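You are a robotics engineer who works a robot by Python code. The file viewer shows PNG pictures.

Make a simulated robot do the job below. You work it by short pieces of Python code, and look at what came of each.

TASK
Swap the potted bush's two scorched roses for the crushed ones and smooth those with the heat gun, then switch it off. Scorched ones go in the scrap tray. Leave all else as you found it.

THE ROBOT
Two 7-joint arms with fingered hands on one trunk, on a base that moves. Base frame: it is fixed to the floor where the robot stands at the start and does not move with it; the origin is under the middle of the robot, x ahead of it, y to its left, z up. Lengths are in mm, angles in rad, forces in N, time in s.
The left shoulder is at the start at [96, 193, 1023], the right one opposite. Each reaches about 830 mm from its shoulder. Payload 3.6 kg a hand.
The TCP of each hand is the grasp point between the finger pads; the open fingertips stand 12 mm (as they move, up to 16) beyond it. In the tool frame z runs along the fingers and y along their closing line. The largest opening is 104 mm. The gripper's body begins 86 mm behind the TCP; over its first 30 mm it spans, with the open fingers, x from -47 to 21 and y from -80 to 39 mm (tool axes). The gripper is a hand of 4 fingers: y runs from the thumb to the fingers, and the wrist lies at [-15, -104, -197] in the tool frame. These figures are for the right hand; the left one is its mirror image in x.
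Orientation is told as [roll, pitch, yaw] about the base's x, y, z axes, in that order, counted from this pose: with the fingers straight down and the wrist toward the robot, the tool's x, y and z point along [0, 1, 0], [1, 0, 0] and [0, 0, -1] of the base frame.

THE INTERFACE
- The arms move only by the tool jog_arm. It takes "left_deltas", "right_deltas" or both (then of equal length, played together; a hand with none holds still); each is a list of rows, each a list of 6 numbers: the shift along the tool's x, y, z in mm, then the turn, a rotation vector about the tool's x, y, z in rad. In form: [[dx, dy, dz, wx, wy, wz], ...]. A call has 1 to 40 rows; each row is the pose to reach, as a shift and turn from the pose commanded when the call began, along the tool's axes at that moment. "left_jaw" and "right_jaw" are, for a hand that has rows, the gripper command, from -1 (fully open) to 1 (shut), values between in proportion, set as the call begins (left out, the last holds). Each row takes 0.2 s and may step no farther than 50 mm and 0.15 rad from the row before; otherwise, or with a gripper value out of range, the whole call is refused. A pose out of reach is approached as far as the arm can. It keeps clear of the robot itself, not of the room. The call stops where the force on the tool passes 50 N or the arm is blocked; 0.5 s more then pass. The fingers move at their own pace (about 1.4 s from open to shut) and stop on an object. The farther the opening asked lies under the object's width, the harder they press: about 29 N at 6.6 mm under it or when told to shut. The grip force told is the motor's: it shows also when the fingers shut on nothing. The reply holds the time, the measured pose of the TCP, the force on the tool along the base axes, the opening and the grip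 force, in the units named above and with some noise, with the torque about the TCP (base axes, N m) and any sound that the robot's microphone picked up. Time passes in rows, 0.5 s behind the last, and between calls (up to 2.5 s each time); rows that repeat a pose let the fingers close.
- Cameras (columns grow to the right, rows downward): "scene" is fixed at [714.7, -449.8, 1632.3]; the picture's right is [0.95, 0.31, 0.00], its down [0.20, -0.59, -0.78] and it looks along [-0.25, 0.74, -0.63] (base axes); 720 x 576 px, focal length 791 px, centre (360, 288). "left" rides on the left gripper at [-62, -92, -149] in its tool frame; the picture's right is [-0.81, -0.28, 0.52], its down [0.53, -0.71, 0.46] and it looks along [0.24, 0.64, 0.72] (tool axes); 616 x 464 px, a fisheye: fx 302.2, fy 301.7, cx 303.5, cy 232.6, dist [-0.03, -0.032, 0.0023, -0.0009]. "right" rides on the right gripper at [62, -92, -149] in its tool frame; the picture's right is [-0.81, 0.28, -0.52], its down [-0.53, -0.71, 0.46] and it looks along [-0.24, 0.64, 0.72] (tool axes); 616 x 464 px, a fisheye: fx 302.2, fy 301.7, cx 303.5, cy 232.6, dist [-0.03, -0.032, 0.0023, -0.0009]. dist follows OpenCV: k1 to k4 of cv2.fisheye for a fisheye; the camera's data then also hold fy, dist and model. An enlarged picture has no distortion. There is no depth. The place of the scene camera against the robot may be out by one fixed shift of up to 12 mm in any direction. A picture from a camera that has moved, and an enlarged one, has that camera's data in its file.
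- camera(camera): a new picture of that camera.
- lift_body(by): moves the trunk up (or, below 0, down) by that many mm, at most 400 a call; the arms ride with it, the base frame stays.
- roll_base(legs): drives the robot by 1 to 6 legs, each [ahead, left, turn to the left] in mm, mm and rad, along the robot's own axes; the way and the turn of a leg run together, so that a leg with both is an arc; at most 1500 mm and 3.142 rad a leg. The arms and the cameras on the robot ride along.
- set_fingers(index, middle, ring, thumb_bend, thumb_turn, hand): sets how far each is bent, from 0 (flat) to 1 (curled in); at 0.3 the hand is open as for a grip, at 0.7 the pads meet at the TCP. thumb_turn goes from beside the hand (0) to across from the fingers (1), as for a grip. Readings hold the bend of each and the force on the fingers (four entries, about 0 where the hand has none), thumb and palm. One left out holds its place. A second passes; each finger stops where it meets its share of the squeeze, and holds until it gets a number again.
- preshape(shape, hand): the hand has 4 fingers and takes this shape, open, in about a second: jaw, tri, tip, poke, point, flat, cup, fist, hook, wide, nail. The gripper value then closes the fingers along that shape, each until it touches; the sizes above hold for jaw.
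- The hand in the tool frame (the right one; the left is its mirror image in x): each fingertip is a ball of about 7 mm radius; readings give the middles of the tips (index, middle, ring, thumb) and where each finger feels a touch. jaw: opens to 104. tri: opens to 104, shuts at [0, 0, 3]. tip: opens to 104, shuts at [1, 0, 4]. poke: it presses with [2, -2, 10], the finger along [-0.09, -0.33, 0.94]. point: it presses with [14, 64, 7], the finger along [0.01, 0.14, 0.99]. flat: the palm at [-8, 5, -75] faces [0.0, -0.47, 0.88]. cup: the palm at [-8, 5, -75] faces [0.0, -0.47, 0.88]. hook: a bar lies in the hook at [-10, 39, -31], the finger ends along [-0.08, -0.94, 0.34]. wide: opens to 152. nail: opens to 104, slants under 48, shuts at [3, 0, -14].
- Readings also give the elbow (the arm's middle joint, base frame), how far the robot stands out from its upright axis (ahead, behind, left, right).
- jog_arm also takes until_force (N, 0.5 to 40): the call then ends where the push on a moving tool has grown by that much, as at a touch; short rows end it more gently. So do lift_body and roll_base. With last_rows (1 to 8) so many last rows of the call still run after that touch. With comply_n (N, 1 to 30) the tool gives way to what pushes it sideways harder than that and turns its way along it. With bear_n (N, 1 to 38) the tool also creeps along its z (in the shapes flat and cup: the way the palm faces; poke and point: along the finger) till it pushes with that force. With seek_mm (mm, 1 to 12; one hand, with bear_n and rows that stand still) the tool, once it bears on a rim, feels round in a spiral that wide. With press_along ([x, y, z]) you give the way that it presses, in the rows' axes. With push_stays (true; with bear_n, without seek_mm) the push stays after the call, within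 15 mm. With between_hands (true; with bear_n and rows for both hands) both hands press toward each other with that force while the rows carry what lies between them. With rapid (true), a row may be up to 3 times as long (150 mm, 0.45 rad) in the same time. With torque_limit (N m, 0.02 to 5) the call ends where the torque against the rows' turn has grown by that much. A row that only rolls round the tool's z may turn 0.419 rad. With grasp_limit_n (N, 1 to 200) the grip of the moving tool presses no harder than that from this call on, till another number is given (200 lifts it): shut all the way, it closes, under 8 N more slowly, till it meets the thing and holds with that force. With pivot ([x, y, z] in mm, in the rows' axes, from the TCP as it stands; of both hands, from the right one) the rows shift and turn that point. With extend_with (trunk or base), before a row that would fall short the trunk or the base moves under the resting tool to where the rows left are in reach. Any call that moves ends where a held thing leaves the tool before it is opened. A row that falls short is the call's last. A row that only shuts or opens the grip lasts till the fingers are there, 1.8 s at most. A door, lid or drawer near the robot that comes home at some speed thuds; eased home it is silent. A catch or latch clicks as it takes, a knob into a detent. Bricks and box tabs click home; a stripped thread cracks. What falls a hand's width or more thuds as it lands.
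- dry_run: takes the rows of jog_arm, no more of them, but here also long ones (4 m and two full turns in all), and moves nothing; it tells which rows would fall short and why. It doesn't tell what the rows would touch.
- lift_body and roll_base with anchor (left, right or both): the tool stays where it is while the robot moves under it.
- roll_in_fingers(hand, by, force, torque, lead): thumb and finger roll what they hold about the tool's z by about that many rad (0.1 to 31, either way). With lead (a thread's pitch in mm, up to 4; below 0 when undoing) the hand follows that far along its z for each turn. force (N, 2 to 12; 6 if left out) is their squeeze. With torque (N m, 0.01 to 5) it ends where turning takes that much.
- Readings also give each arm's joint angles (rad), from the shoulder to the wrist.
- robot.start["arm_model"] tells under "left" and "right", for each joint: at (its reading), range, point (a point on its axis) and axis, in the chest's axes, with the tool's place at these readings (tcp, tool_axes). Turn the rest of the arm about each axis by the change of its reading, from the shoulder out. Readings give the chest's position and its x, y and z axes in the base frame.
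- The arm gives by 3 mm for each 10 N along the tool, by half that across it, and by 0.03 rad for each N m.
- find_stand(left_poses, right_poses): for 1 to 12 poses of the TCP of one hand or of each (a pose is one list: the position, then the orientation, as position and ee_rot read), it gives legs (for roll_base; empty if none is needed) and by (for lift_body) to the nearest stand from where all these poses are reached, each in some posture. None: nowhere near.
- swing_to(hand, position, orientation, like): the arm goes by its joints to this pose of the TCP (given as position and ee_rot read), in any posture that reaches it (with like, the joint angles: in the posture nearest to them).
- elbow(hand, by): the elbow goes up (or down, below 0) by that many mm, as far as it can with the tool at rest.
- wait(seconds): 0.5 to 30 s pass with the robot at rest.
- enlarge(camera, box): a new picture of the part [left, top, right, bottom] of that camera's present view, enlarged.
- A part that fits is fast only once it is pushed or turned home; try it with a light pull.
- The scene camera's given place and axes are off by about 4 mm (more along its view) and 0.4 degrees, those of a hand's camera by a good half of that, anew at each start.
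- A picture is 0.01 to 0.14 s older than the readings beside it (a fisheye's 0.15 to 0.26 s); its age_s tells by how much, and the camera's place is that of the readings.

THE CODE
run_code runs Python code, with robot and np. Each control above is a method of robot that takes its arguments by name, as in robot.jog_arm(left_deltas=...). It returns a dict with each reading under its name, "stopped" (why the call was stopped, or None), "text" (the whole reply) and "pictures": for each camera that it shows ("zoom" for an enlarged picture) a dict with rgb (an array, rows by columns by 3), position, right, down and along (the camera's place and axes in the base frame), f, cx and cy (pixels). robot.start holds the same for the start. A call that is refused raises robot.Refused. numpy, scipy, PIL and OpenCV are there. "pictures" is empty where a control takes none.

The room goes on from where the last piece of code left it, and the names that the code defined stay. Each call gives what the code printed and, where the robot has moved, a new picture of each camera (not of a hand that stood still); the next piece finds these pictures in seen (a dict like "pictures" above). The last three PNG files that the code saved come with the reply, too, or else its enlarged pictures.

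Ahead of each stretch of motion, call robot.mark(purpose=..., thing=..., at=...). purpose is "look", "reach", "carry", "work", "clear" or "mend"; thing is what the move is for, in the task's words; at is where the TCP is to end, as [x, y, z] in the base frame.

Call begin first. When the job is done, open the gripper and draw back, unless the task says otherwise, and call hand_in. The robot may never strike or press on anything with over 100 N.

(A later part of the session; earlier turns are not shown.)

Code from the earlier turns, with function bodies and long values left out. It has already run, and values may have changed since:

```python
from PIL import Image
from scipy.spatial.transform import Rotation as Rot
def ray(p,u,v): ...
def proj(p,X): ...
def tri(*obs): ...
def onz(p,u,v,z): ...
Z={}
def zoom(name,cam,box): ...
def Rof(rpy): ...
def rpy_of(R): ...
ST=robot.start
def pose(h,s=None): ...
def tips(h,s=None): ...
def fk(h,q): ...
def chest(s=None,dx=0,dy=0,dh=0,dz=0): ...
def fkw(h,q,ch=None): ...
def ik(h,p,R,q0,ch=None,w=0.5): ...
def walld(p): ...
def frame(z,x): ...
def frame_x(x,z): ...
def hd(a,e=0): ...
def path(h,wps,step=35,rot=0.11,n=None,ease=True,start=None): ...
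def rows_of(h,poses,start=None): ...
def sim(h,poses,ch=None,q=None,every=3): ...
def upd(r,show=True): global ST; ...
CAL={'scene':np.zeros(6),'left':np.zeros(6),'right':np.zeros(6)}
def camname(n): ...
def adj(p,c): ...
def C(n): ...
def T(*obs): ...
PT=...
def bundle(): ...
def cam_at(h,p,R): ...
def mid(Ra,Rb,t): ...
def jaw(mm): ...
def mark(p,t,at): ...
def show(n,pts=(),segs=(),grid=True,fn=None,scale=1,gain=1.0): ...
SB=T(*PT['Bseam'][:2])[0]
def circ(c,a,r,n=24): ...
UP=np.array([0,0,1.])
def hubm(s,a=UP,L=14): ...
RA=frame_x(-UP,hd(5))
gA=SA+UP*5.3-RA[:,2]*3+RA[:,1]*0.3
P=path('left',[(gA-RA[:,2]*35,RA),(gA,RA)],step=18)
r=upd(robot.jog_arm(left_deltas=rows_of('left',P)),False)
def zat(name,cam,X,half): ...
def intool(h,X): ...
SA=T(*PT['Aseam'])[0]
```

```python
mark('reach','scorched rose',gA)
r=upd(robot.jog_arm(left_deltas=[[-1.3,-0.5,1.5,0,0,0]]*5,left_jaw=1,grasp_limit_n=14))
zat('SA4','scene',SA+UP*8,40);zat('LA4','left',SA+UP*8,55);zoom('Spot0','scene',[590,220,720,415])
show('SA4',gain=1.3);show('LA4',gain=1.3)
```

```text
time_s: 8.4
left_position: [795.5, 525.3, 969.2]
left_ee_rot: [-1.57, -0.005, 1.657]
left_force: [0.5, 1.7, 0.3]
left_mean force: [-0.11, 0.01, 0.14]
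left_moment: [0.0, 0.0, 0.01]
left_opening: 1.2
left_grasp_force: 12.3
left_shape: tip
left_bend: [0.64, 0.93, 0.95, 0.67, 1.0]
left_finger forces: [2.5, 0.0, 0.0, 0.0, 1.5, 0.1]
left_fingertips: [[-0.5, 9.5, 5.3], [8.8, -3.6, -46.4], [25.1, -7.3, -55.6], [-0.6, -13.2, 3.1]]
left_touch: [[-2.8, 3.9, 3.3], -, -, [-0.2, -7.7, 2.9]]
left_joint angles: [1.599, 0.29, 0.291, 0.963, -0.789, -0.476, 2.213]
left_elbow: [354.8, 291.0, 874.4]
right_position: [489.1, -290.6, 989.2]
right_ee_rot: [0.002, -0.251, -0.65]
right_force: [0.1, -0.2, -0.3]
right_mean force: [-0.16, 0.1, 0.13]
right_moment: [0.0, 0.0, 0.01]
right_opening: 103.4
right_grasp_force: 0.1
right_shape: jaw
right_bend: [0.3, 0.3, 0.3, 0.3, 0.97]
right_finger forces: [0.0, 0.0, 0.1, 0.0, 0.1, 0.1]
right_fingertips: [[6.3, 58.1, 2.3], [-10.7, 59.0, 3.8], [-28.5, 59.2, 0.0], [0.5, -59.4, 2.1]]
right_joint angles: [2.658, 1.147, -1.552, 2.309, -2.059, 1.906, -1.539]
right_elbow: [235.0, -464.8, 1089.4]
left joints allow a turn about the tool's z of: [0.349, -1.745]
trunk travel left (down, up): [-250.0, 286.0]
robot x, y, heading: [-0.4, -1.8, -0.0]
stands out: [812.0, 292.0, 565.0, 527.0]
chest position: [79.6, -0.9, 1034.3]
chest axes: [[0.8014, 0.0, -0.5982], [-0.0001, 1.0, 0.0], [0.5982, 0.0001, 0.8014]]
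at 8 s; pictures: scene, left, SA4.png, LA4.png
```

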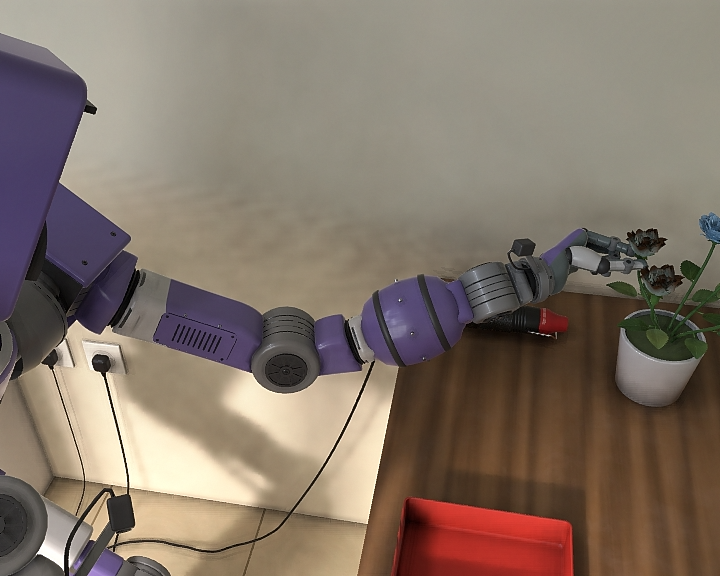

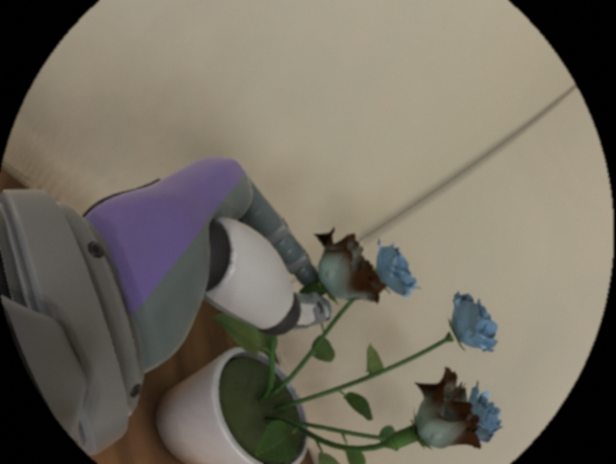

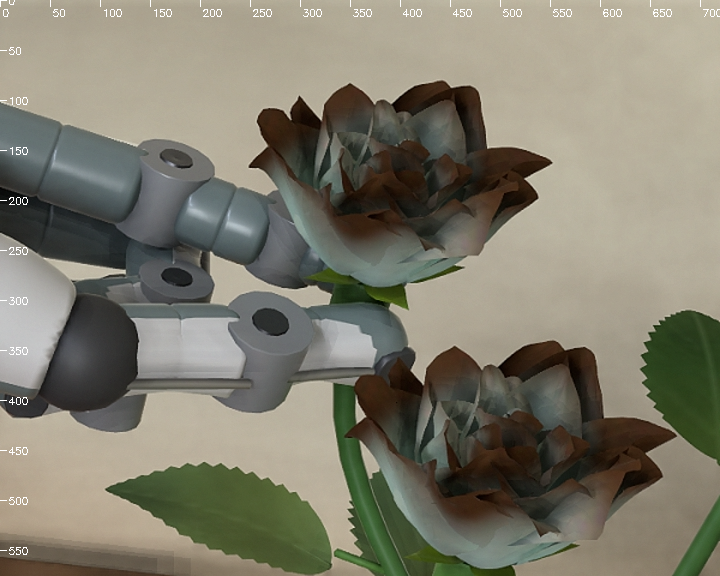

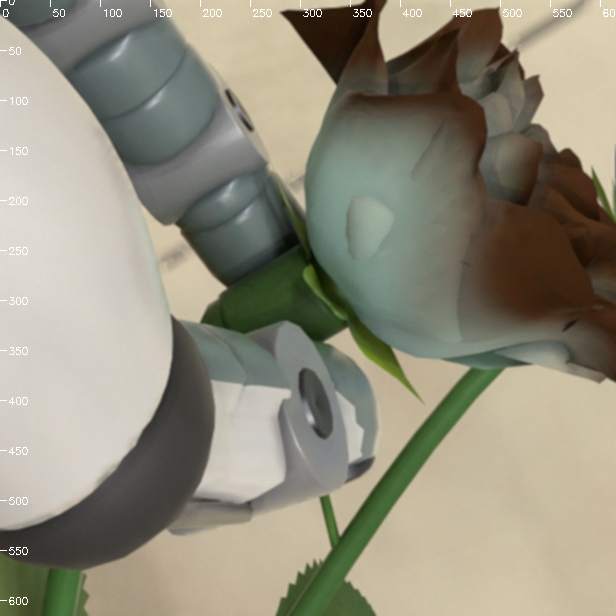

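```python
def brief(h,r=None):
    print(h,'t',ST['time_s'],'pos',ST[h+'_position'],'F',ST[h+'_force'],'meanF',(r or {}).get(h+'_mean force'),'M',ST[h+'_moment'],'open',ST[h+'_opening'],ST[h+'_grasp_force'],'ff',ST[h+'_finger forces'],'\n  tips',ST[h+'_fingertips'],'touch',(r or {}).get(h+'_touch'),'stopped',(r or {}).get('stopped'))
    if r:
        for l in r['text'].split('\n'):
            if not l.startswith(('left','right','time_s','trunk','robot x','stands','chest')): print('  >>',l)
def lin(h,d,n,hold=0):
    R=pose(h)[1];d=R.T@np.array(d,float)
    rows=[[float(x) for x in d*(i+1)/n]+[0,0,0] for i in range(n)];return rows+[rows[-1]]*hold
mark('work','scorched rose',gA+UP*35)
r=upd(robot.jog_arm(left_deltas=lin('left',[0,0,5],4,2),until_force=6),False);brief('left',r)
zat('SA5','scene',SA+UP*8,40);zat('LA5','left',SA+UP*8,55);zoom('Spot1','scene',[590,220,720,415])
a=Z['Spot0']['rgb'].astype(int);b=Z['Spot1']['rgb'].astype(int)
Image.fromarray(np.dstack([a[...,1],b[...,1],b[...,1]]).astype(np.uint8)).save('d.png')
show('SA5',gain=1.3);show('LA5',gain=1.3)
```

```text
left t 10.0 pos [798.7, 525.2, 970.4] F [2.3, -0.5, -3.4] meanF [2.21, -0.57, -5.53] M [-0.04, 0.0, 0.01] open 5.1 14.1 ff [12.0, 0.0, 0.1, 0.0, 12.2, 0.0] 
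  tips [[-0.1, 6.9, 2.8], [8.1, -2.2, -58.9], [24.8, -5.0, -65.2], [1.0, -9.7, 2.7]] touch [[-1.0, 3.3, 1.5], None, None, [0.3, -6.4, -0.4]] stopped stopped in row 6 (left hand): the force on the tool changed by as much as was asked; the commanded pose now lies on the row's line, as far along as the tool got
  >> stopped in row 6 (left hand): the force on the tool changed by as much as was asked; the commanded pose now lies on the row's line, as far along as the tool got
at 10 s; pictures: scene, left, d.png, SA5.png, LA5.png
```

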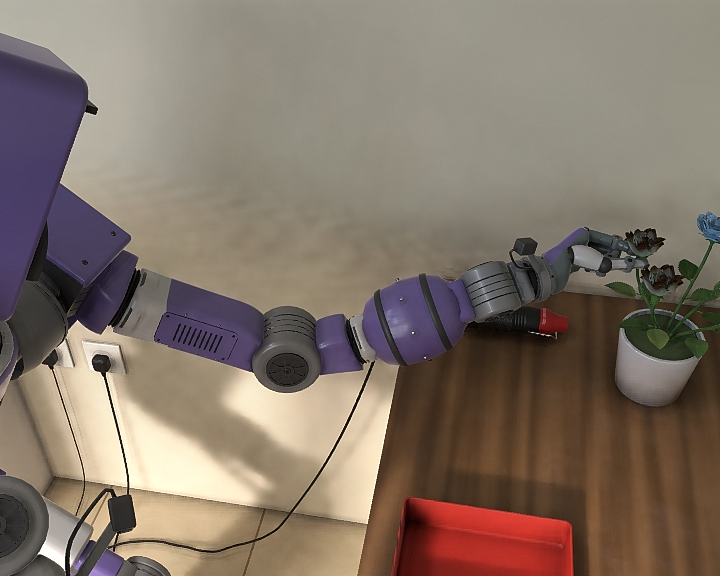

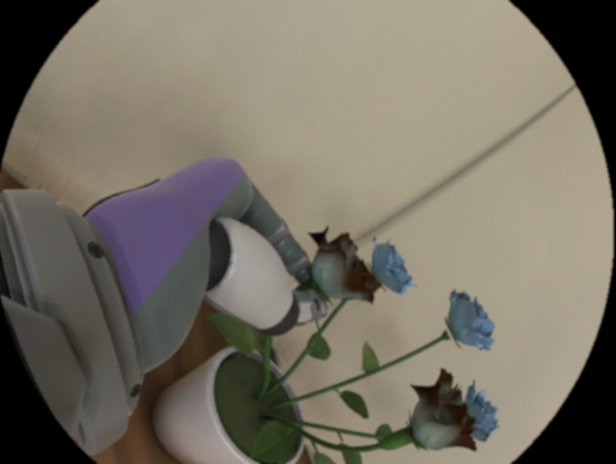

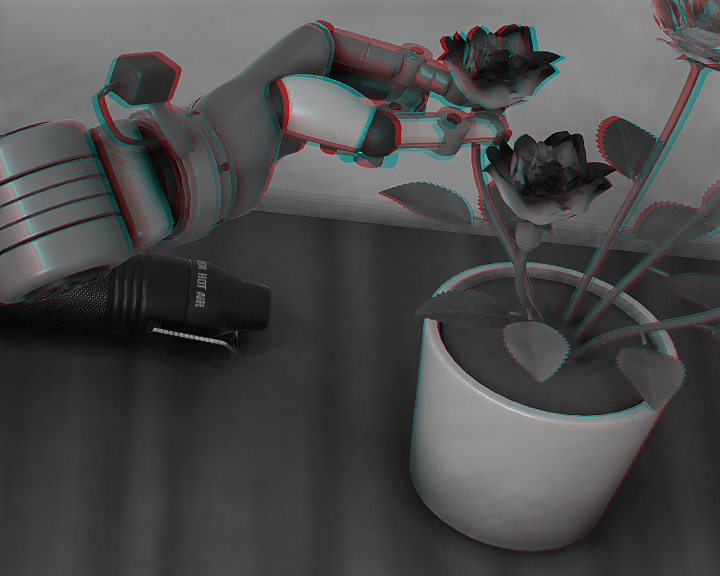

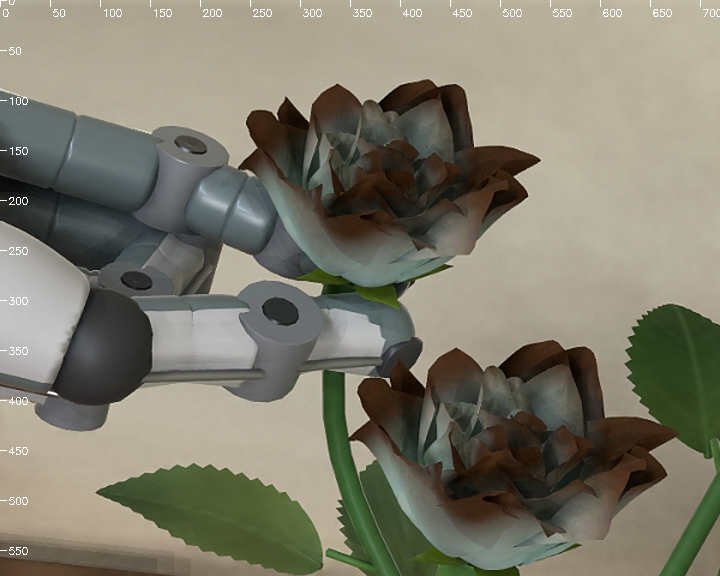

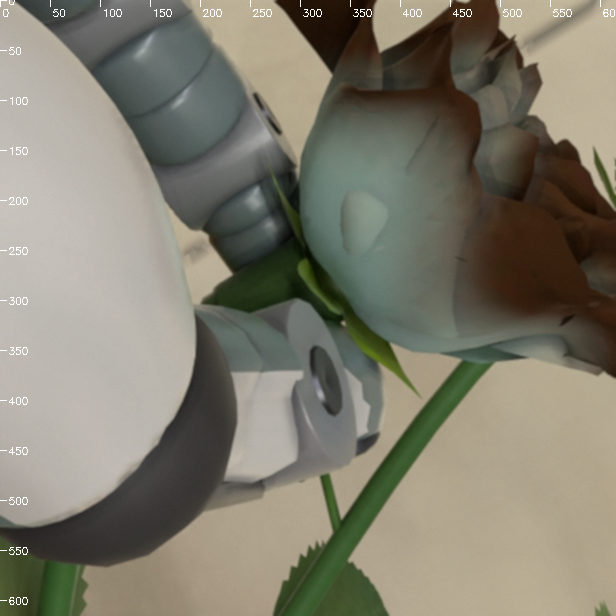

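```python
r=upd(robot.jog_arm(left_deltas=lin('left',[0,0,10],8,2),until_force=9),False);brief('left',r)
zat('SA6','scene',SA+UP*8,40);zat('LA6','left',SA+UP*8,55);zoom('Spot2','scene',[590,220,720,415])
def diff(n1,n2):
    a=Z[n1]['rgb'].astype(int);b=Z[n2]['rgb'].astype(int)
    Image.fromarray(np.dstack([a[...,1],b[...,1],b[...,1]]).astype(np.uint8)).save('d.png')
diff('Spot1','Spot2');show('SA6',gain=1.3);show('LA6',gain=1.3)
```

```text
left t 12.5 pos [797.5, 525.5, 982.1] F [0.3, -0.8, 0.2] meanF [-0.11, 0.09, -0.32] M [0.01, 0.01, -0.01] open 0.1 12.0 ff [0.0, 0.0, 0.0, 0.1, 0.0, 0.0] 
  tips [[-1.5, 4.4, 4.1], [9.5, -2.5, -47.8], [25.2, -6.7, -55.9], [0.0, -5.9, 2.8]] touch None stopped None
  >> heard: pop
at 13 s; pictures: scene, left, d.png, SA6.png, LA6.png
```

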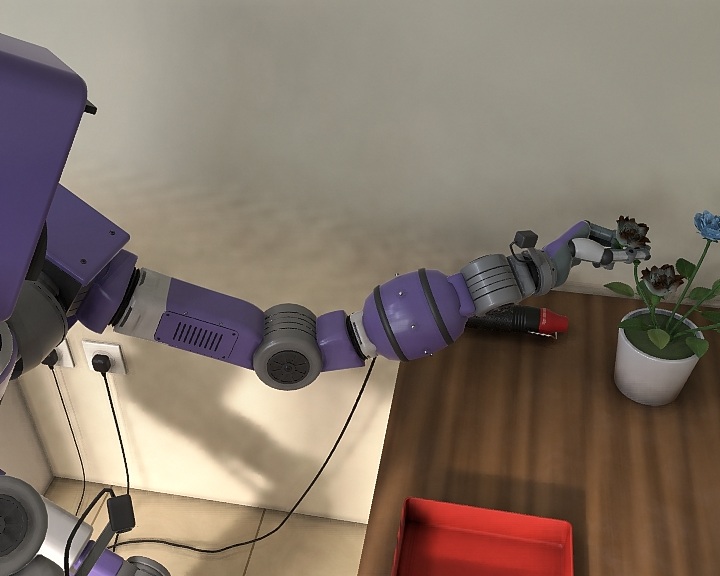

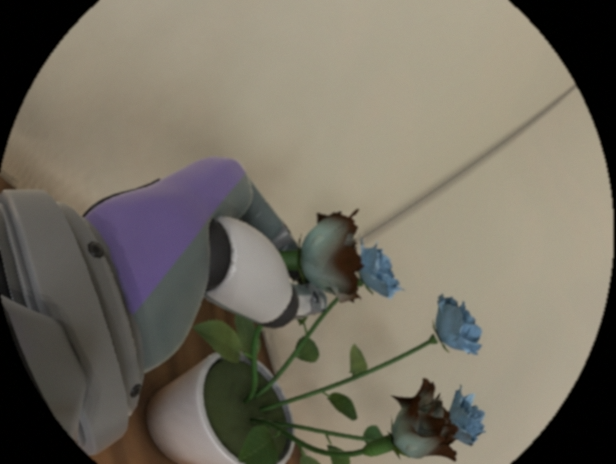

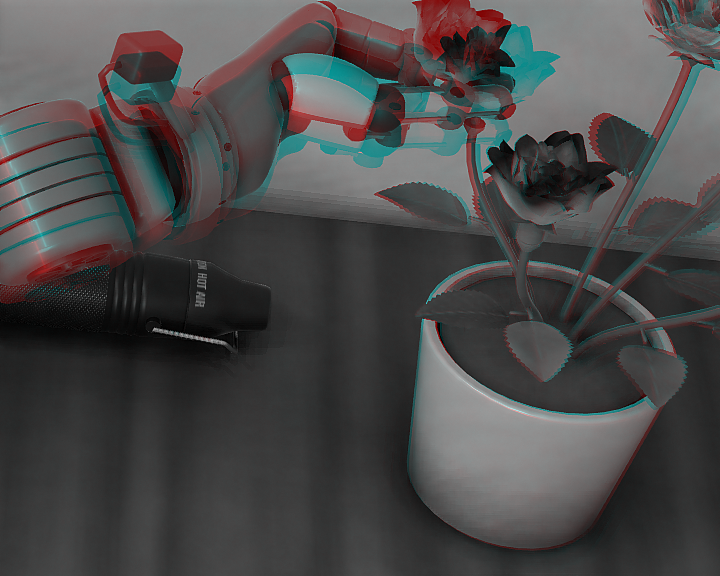

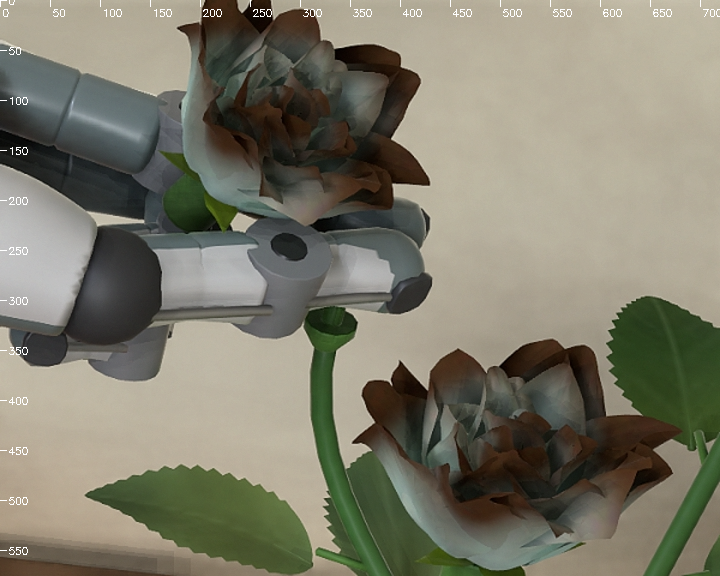

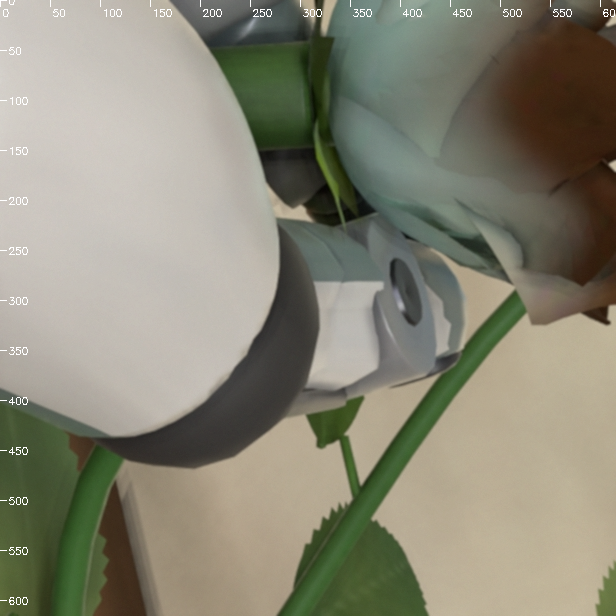

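```python
X=pose('left')[0]+pose('left')[1]@[-15,0,-25]
zat('SA7','scene',X,55);zat('LA7','left',X,85)
show('SA7',gain=1.4);show('LA7',gain=1.4)
print(ST['left_bend'])
```

```text
[0.7, 0.93, 0.96, 0.7, 1.0]
at 13 s; pictures: SA7.png, LA7.png
```

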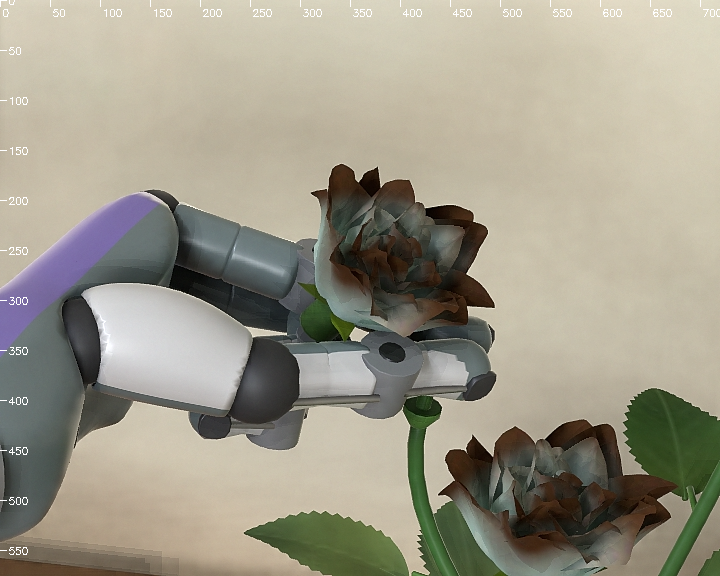

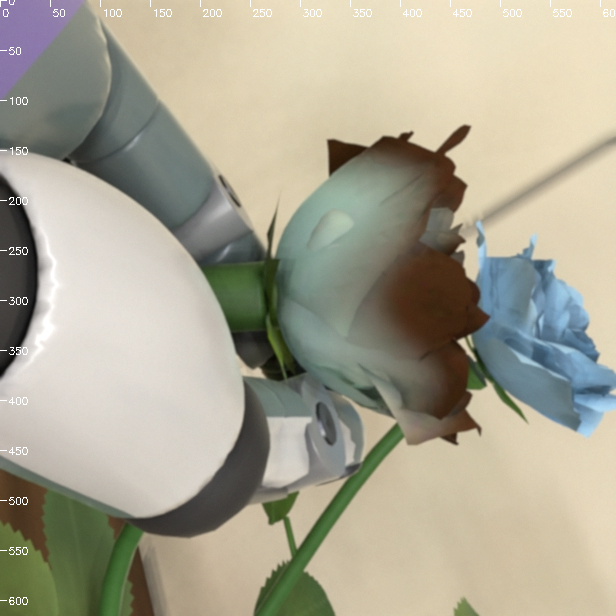

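```python
a,e1=T(('SA7',332,308),('LA7',268,297));b,e2=T(('SA7',402,250),('LA7',470,290))
print(e1,e2,intool('left',a),intool('left',b),(b-a)/np.linalg.norm(b-a),np.linalg.norm(b-a))
p0,Rl=pose('left')
def rotw(axis,deg): axis=np.array(axis,float);return Rot.from_rotvec(axis/np.linalg.norm(axis)*np.radians(deg)).as_matrix()
TR=np.array([676,90,829.])
ax=(b-a)/np.linalg.norm(b-a);tiltax=np.cross(ax,UP);print(tiltax)
R1=rotw(tiltax,8)@frame_x(-UP,hd(0))
R2=rotw(UP,-25)@R1
for hdg in (-5,-25):
    Rr=frame(hd(hdg,-15),-UP)
    P=path('left',[(p0+[-45,-3,22],R1),([700,400,1000],rotw(UP,-8)@R1),([690,100,930],rotw(UP,hdg)@R1),([700,90,880],Rr)],step=22,rot=0.06)
    print(len(P));sim('left',P,every=4)
```

```text
[1.1, 1.1] [0.8, 0.8] [-10.901  -1.725 -31.68 ] [-37.953 -11.855 -19.801] [ 0.409 -0.294  0.864] 31.23317596831587
[-0.294 -0.409  0.   ]
33
0 e0.0 [ 1.58  0.31  0.27  1.05 -0.65 -0.52  2.12] elb [350. 295. 871.] wr [597. 407. 971.] wall [319. 242.]
4 e0.0 [ 1.42  0.37  0.27  1.32 -0.34 -0.59  2.05] elb [318. 313. 838.] wr [551. 416. 975.] wall [297. 227.]
8 e0.0 [ 1.26  0.33  0.24  1.65 -0.26 -0.75  2.01] elb [288. 300. 799.] wr [508. 367. 974.] wall [306. 270.]
12 e0.0 [ 1.18  0.16  0.15  1.85 -0.41 -0.86  2.03] elb [279. 246. 774.] wr [490. 279. 968.] wall [359. 354.]
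16 e0.0 [ 1.13 -0.13 -0.02  1.88 -0.83 -0.88  2.16] elb [266. 152. 762.] wr [487. 153. 949.] wall [450. 479.]
20 e0.0 [ 1.08 -0.31 -0.19  1.75 -1.22 -0.9   2.42] elb [246.  92. 766.] wr [486.  47. 922.] wall [506. 584.]
24 e0.0 [ 1.06 -0.35 -0.25  1.67 -1.34 -0.94  2.51] elb [239.  78. 768.] wr [486.  10. 904.] wall [520. 620.]
28 e0.0 [ 1.08 -0.39 -0.23  1.66 -1.26 -1.01  2.28] elb [241.  67. 775.] wr [488.   5. 912.] wall [530. 625.]
32 e0.0 [ 1.11 -0.4  -0.21  1.62 -1.2  -1.09  2.14] elb [249.  65. 781.] wr [497.   3. 917.] wall [534. 629.]
33
0 e0.0 [ 1.58  0.31  0.27  1.05 -0.65 -0.52  2.12] elb [350. 295. 871.] wr [597. 407. 971.] wall [319. 242.]
4 e0.0 [ 1.42  0.37  0.27  1.32 -0.34 -0.59  2.05] elb [318. 313. 838.] wr [551. 416. 975.] wall [297. 227.]
8 e0.0 [ 1.26  0.33  0.24  1.65 -0.26 -0.75  2.01] elb [288. 300. 799.] wr [508. 367. 974.] wall [306. 270.]
12 e0.0 [ 1.17  0.2   0.15  1.86 -0.33 -0.85  2.01] elb [275. 258. 774.] wr [487. 289. 968.] wall [347. 345.]
16 e0.0 [ 1.1  -0.01 -0.01  1.94 -0.53 -0.86  2.05] elb [261. 189. 756.] wr [477. 186. 949.] wall [413. 444.]
20 e0.0 [ 1.03 -0.17 -0.15  1.89 -0.71 -0.78  2.12] elb [240. 135. 750.] wr [471. 104. 922.] wall [463. 525.]
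24 e0.0 [ 1.   -0.18 -0.2   1.86 -0.71 -0.75  2.12] elb [230. 131. 746.] wr [468.  85. 904.] wall [465. 543.]
28 e0.0 [ 1.03 -0.15 -0.24  1.85 -0.64 -0.91  1.97] elb [239. 140. 749.] wr [471.  81. 912.] wall [459. 548.]
32 e0.0 [ 1.07 -0.13 -0.26  1.82 -0.6  -1.02  1.86] elb [250. 144. 754.] wr [480.  78. 916.] wall [456. 553.]
at 13 s; pictures: none, as the robot has not moved
```

```python
R2=rotw(UP,-10)@R1
end=np.array([690,92,895.])
P=path('left',[(p0+[-45,-3,20],R1),([700,400,995],rotw(UP,-4)@R1),([690,130,935],R2),(end,frame(hd(-10,-5),-UP))],step=20,rot=0.05)
print(len(P),robot.dry_run(left_deltas=rows_of('left',P))['text'])
mark('carry','scorched rose',[690,92,842])
r=upd(robot.jog_arm(left_deltas=rows_of('left',P)),False);brief('left',r);print(ST['left_elbow'],ST['left_joint angles'])
zoom('Sb2','scene',[600,205,720,325]);show('Sb2',gain=1.3)
```

```text
32 every row is in reach
left fingertips at the last pose, as now bent (base frame): [[694.0, 94.0, 897.0], [641.0, 96.0, 891.0], [631.0, 94.0, 876.0], [691.0, 85.0, 895.0]]
left t 19.4 pos [689.0, 91.4, 896.6] F [-0.7, 0.2, 0.4] meanF None M [0.0, -0.02, 0.0] open 0.1 13.0 ff [0.1, 0.1, 0.0, 0.0, 0.0, 0.0] 
  tips [[-2.9, 2.8, 3.6], [8.8, -1.9, -58.7], [25.3, -4.5, -65.2], [1.1, -4.5, 2.4]] touch None stopped None
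[276.2, 179.1, 764.7] [1.164, 0.007, -0.572, 1.726, -0.946, -1.281, 2.45]
at 19 s; pictures: scene, left, Sb2.png
```

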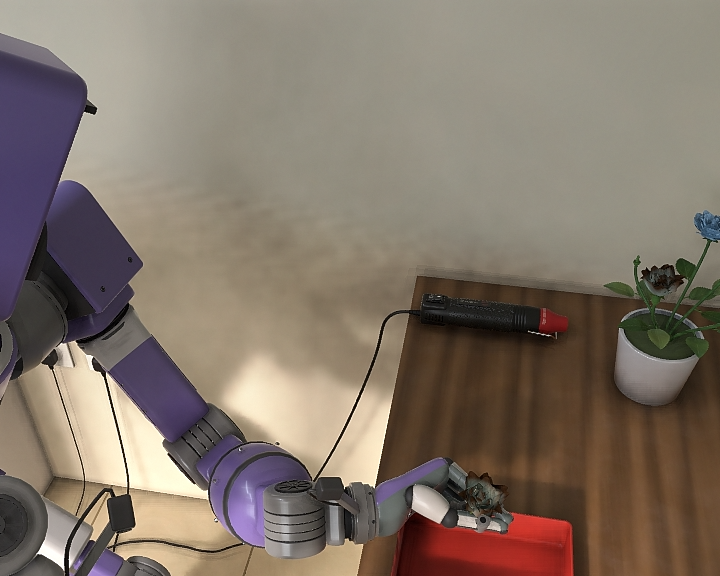

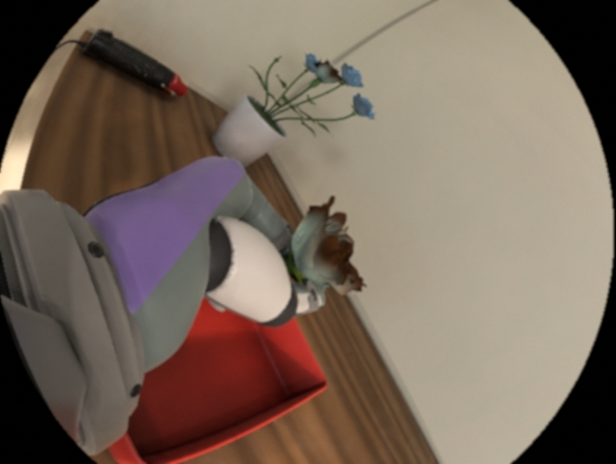

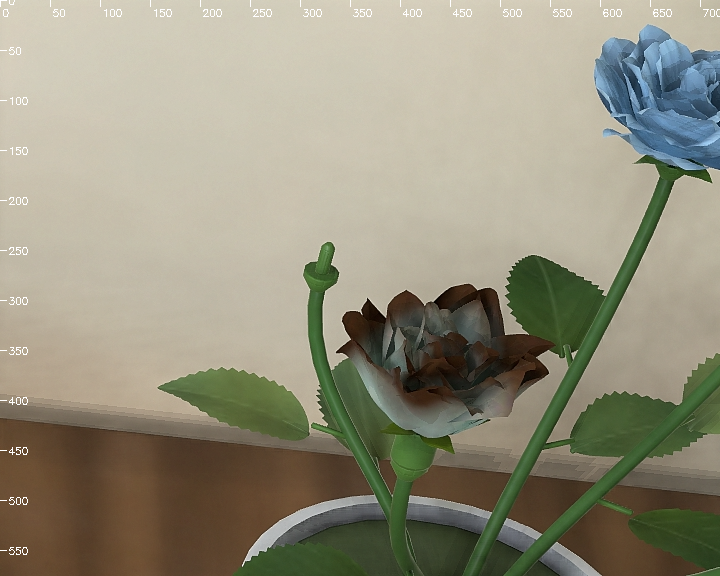

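```python
Rd=frame(hd(-8,-33),-UP)
P=path('left',[([690,90,834],Rd)],step=14,rot=0.08)
mark('carry','scorched rose',[690,90,834])
r=upd(robot.jog_arm(left_deltas=rows_of('left',P),until_force=8),False);brief('left',r)
mark('clear','scorched rose',[690,90,834])
r=upd(robot.jog_arm(left_deltas=[[0,0,0,0,0,0]],left_jaw=jaw(58)),False);brief('left',r);print(ST['left_elbow'],ST['left_joint angles'])
zoom('St2','scene',[400,456,580,576]);show('St2',gain=1.3)
```

```text
left t 22.0 pos [690.9, 90.4, 851.6] F [-0.3, 0.5, -0.7] meanF None M [0.0, -0.03, 0.0] open 0.1 14.1 ff [0.0, 0.1, 0.1, 0.1, 0.0, 0.0] 
  tips [[-1.8, 2.5, 3.6], [8.8, -1.9, -58.7], [25.3, -4.5, -65.2], [1.5, -4.2, 1.4]] touch None stopped stopped in row 6 (left hand): the held thing left the tool; the commanded pose is now the measured one
  >> stopped in row 6 (left hand): the held thing left the tool; the commanded pose is now the measured one
left t 23.2 pos [691.0, 90.4, 851.6] F [-0.1, 0.5, 0.3] meanF [-0.13, -0.19, 0.09] M [-0.01, 0.0, -0.01] open 58.2 0.0 ff [0.0, 0.0, 0.0, 0.1, 0.0, 0.0] 
  tips [[0.5, 35.9, 3.9], [8.6, -3.8, -46.9], [25.3, -7.1, -54.8], [0.4, -36.9, 3.8]] touch None stopped None
[306.8, 196.2, 791.8] [1.309, 0.068, -0.675, 1.677, -0.642, -1.595, 2.281]
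at 23 s; pictures: scene, left, St2.png
```

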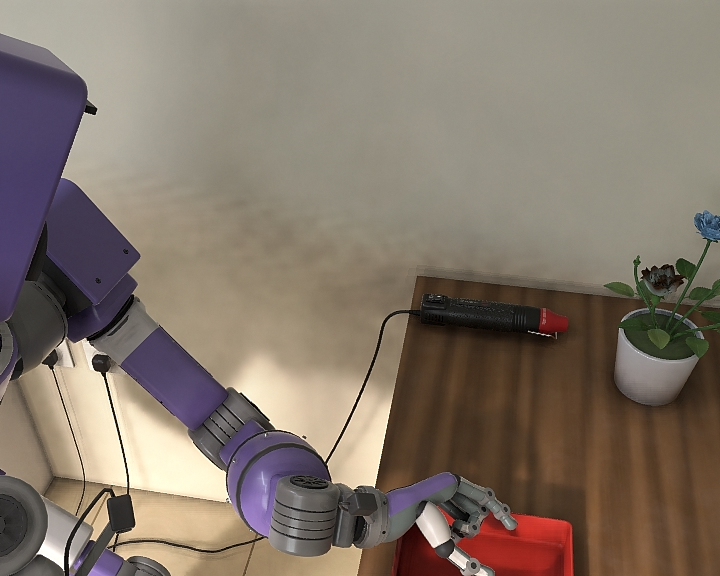

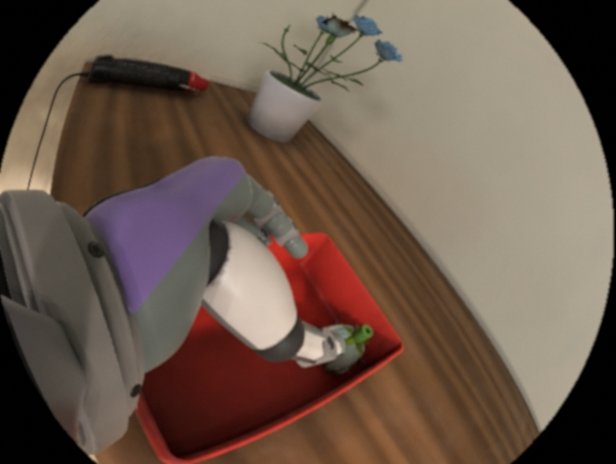

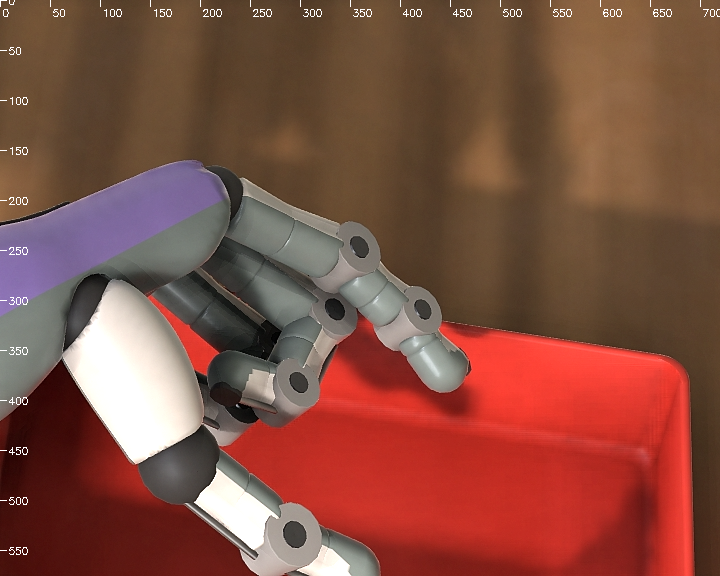

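```python
zoom('Lsc','left',[315,305,385,375]);show('Lsc',gain=1.5)
zat('SB3','scene',SB+UP*20,36);show('SB3',gain=1.4)
zat('Lb3','left',[830,470,1000],42);show('Lb3',gain=1.4)
```

```text
at 23 s; pictures: Lsc.png, SB3.png, Lb3.png
```

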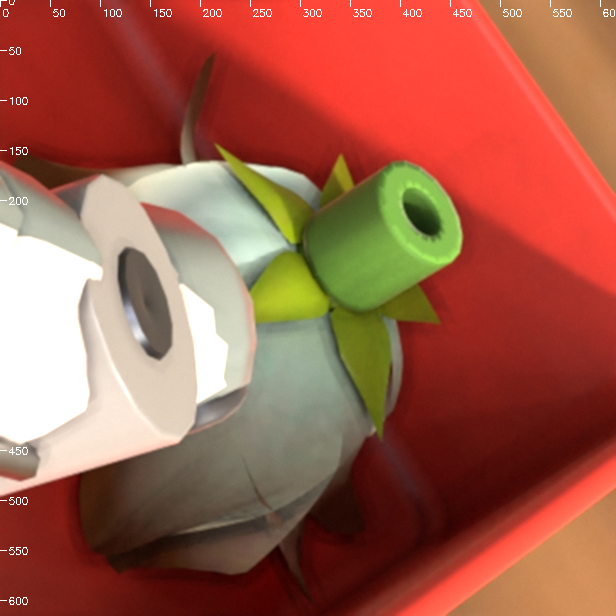

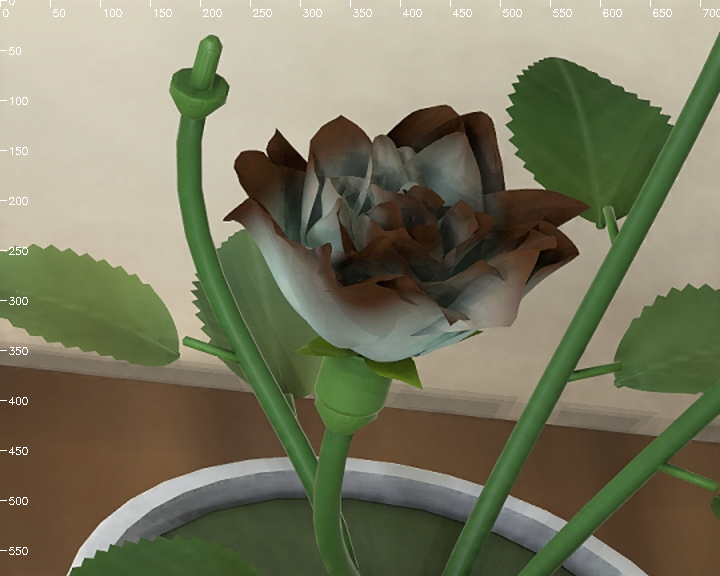

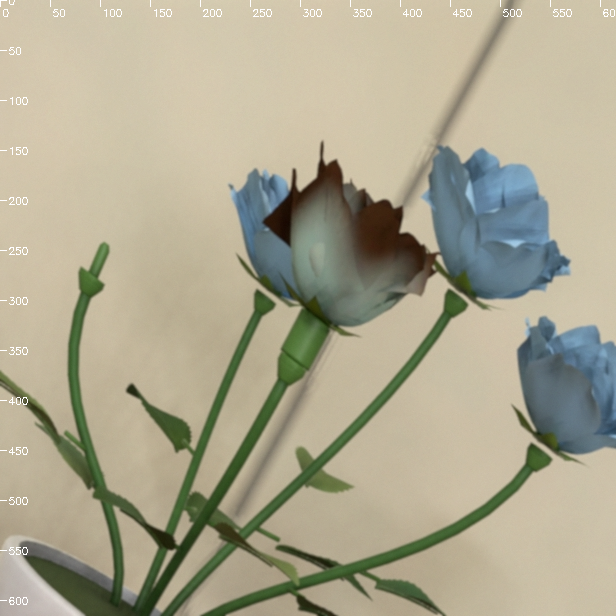

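```python
print(T(('SB3',351,400),('Lb3',294,358)),onz(C('SB3'),351,400,978.1),onz(C('SB2'),354,309,978.1))
print(T(('SB3',199,85),('Lb3',92,275)),onz(C('SB3'),199,85,963.2),onz(C('SA2'),365,308,963.2),T(('SB3',212,37),('Lb3',106,244)))
SB=onz(C('SB3'),351,400,978.1);SA=onz(C('SB3'),199,85,963.2)
print('blue2 base',T(('Sb2',670,168),('Lb3',460,292)))
prof=[(13,6),(17,14),(22,18),(28,20),(35,22),(42,28)]
def bloom(s,a=UP): return [circ(s+a*h,a,r) for h,r in prof]
show('SB3',segs=bloom(SB),gain=1.4);show('Lb3',segs=bloom(SB),gain=1.4)
RB=frame(hd(-10,-30),-UP)
gB=SB+UP*27
preB=gB-RB[:,2]*75
p0,Rl=pose('left')
P=path('left',[(p0+[0,20,70],Rl),(preB+[-15,-90,0],RB),(preB,RB),(gB,RB)],step=35)
sim('left',P);print(robot.dry_run(left_deltas=rows_of('left',P))['text'])
```

```text
(array([820.357, 425.56 , 977.03 ]), [1.1, 1.1]) [820.916 422.929 978.1  ] [819.336 423.879 978.1  ]
(array([794.879, 528.212, 961.224]), [0.6, 0.6]) [795.092 524.723 963.2  ] [799.627 527.119 963.2  ] (array([795.108, 528.626, 971.284]), [0.4, 0.4])
blue2 base (array([ 882.676,  479.037, 1033.477]), [16.6, 16.6])
0 e0.0 [ 1.35  0.07 -0.65  1.71 -0.62 -1.63  2.23] elb [316. 196. 799.] wr [492.  20. 946.] wall [413. 611.]
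3 e0.0 [ 1.46  0.1  -0.57  1.78 -0.53 -1.71  2.08] elb [339. 207. 826.] wr [ 494.   50. 1013.] wall [405. 581.]
6 e0.0 [ 1.6   0.23 -0.38  1.76 -0.32 -1.7   1.88] elb [361. 252. 867.] wr [ 516.  141. 1085.] wall [364. 494.]
9 e0.0 [ 1.71  0.4  -0.21  1.55 -0.1  -1.54  1.7 ] elb [364. 308. 908.] wr [ 547.  266. 1128.] wall [309. 375.]
12 e0.0 [ 1.76  0.51 -0.12  1.32  0.02 -1.34  1.58] elb [354. 343. 929.] wr [ 564.  362. 1128.] wall [273. 282.]
15 e0.0 [ 1.87  0.41 -0.19  0.96 -0.07 -1.09  1.64] elb [376. 313. 952.] wr [ 627.  351. 1091.] wall [305. 302.]
every row is in reach
left fingertips at the last pose, as now bent (base frame): [[830.0, 457.0, 1003.0], [775.0, 426.0, 1020.0], [760.0, 426.0, 1010.0], [816.0, 385.0, 1003.0]]
at 23 s; pictures: scene, SB3.png, Lb3.png
```

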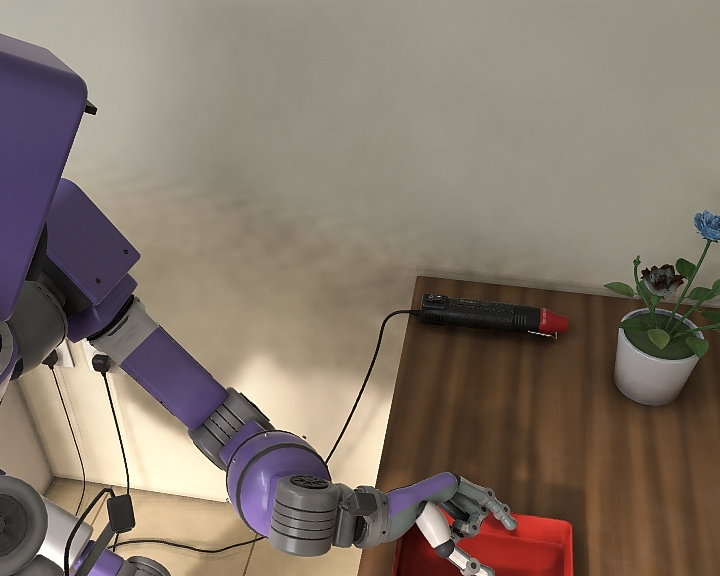

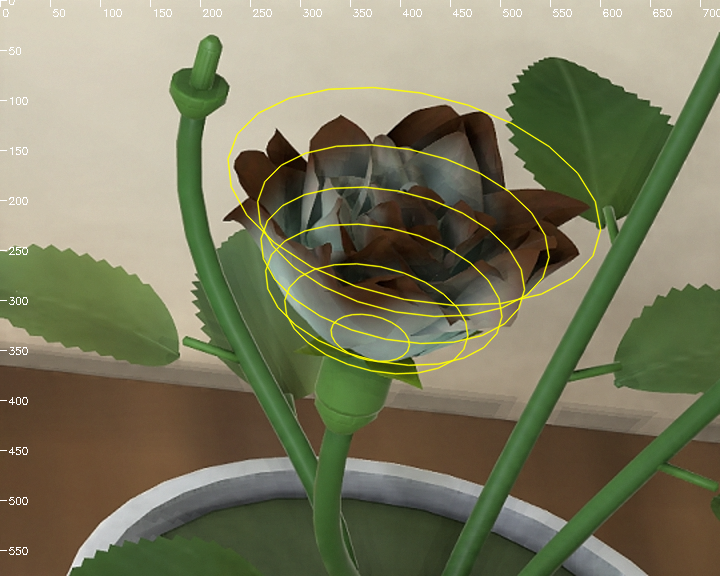

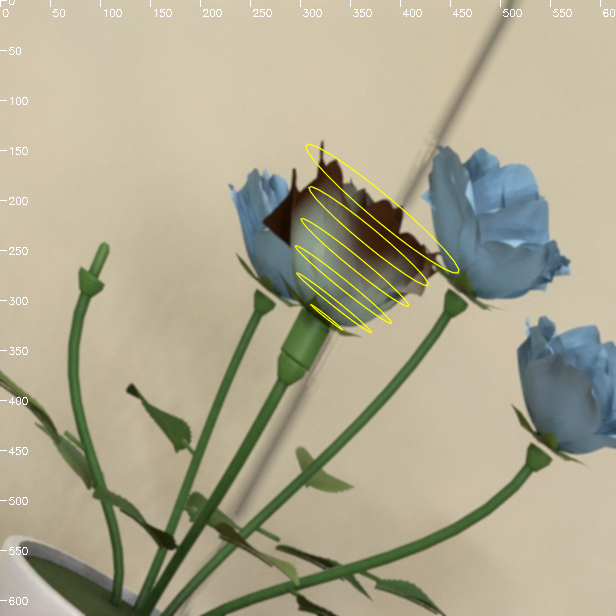

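```python
P=path('left',[(p0+[-3,15,65],Rl),(preB+[-15,-90,0],RB),(preB,RB)],step=35)
mark('reach','scorched rose',gB)
r=upd(robot.jog_arm(left_deltas=rows_of('left',P),left_jaw=jaw(90)),False);brief('left',r)
r=upd(robot.preshape(shape='tri',hand='left'),False);brief('left',r);print(ST['left_bend'])
zat('LB4','left',SB+UP*15,50);show('LB4',segs=bloom(SB)+hubm(SB),gain=1.4)
```

```text
left t 26.5 pos [756.7, 433.5, 1042.7] F [-0.9, 0.2, 0.4] meanF None M [0.0, 0.02, 0.0] open 92.2 0.2 ff [0.0, 0.1, 0.1, 0.0, 0.0, 0.0] 
  tips [[-0.3, 52.0, 3.8], [8.6, -3.8, -46.9], [25.3, -7.1, -54.8], [-0.4, -53.0, 3.0]] touch None stopped None
left t 27.4 pos [756.8, 433.8, 1042.5] F [0.1, 0.1, 1.2] meanF None M [-0.02, 0.0, 0.0] open 96.4 0.2 ff [0.0, 0.0, 0.0, 0.0, 0.1, 0.1] 
  tips [[-9.5, 58.1, 3.4], [10.1, 55.1, 3.8], [25.3, -7.1, -54.8], [-0.4, -59.4, 1.8]] touch None stopped None
[0.3, 0.33, 0.95, 0.33, 0.98]
at 27 s; pictures: scene, left, LB4.png
```

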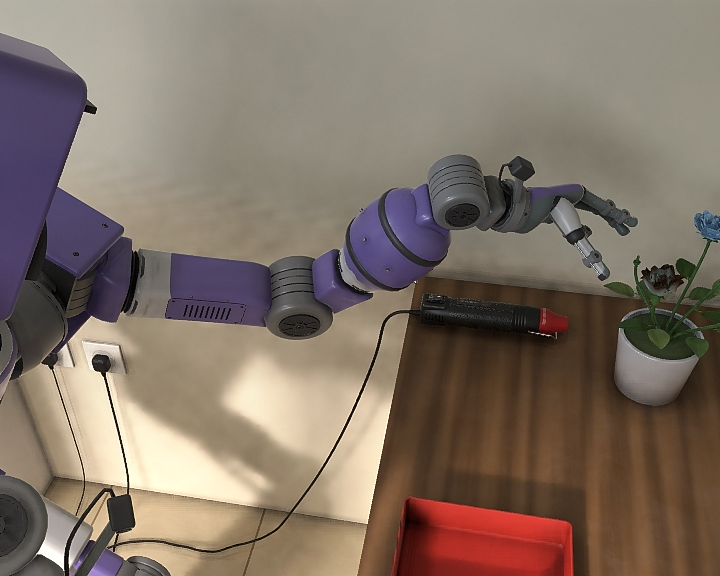

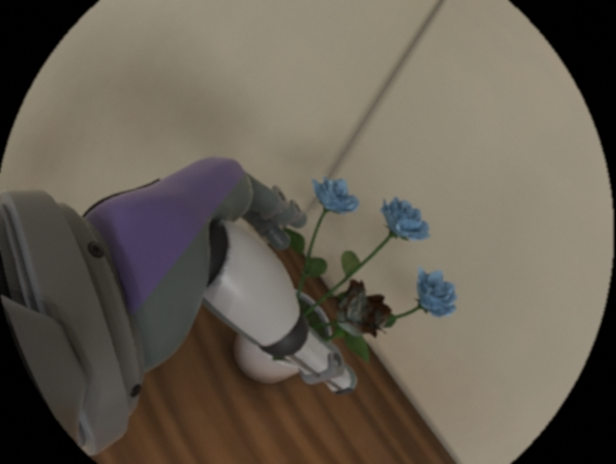

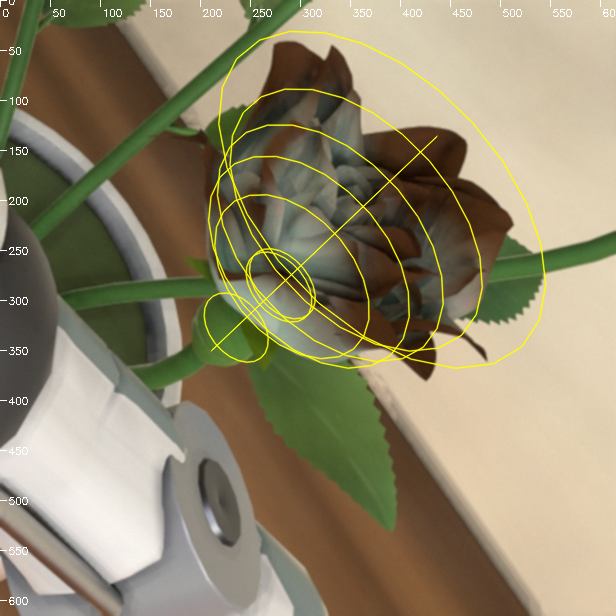

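```python
gB=SB+UP*27-RB[:,2]*1.5+[-0.5,0.5,0]
P=path('left',[(gB,RB)],step=16)
mark('reach','scorched rose',gB)
r=upd(robot.jog_arm(left_deltas=rows_of('left',P),left_jaw=jaw(72),until_force=5),False);brief('left',r)
if not r['stopped']:
    r=upd(robot.jog_arm(left_deltas=[[0]*6]*7,left_jaw=1,grasp_limit_n=12),False);brief('left',r);print(ST['left_bend'])
p,R=pose('left')
for t in r.get('left_touch') or []:
    if t is not None: w=p+R@np.array(t)-SB;print('touch rel seam',w,'r',np.hypot(*w[:2]))
zat('SB5','scene',SB+UP*20,45);show('SB5',gain=1.4);zat('LB5','left',SB+UP*22,75);show('LB5',gain=1.4)
```

```text
left t 30.8 pos [818.5, 422.2, 1004.5] F [-0.2, -0.2, 0.5] meanF None M [0.02, -0.03, -0.03] open 72.8 0.1 ff [0.0, 0.0, 0.0, 0.0, 0.0, 0.0] 
  tips [[-8.9, 43.4, 4.0], [8.7, 42.7, 4.5], [25.3, -7.1, -54.8], [-0.1, -44.2, 2.4]] touch None stopped None
left t 33.6 pos [819.9, 423.3, 1004.1] F [0.5, 1.9, -0.6] meanF [0.29, 1.02, 0.01] M [-0.02, 0.02, 0.01] open 34.4 11.9 ff [6.0, 6.4, 0.0, 0.0, 10.2, 0.0] 
  tips [[-8.0, 25.3, 4.4], [8.9, 20.3, 4.4], [24.6, -6.1, -63.4], [1.1, -24.8, 2.8]] touch [[-9.2, 24.3, -2.9], [7.3, 16.7, 2.5], None, [-2.3, -21.5, 1.3]] stopped None
[0.57, 0.59, 1.0, 0.56, 1.0]
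touch rel seam [ 5.336 23.931 35.389] r 24.51818461156101
touch rel seam [ 0.441 17.067 18.415] r 17.07310137530181
touch rel seam [ -2.554 -21.193  27.358] r 21.346587289619
at 34 s; pictures: scene, left, SB5.png, LB5.png
```

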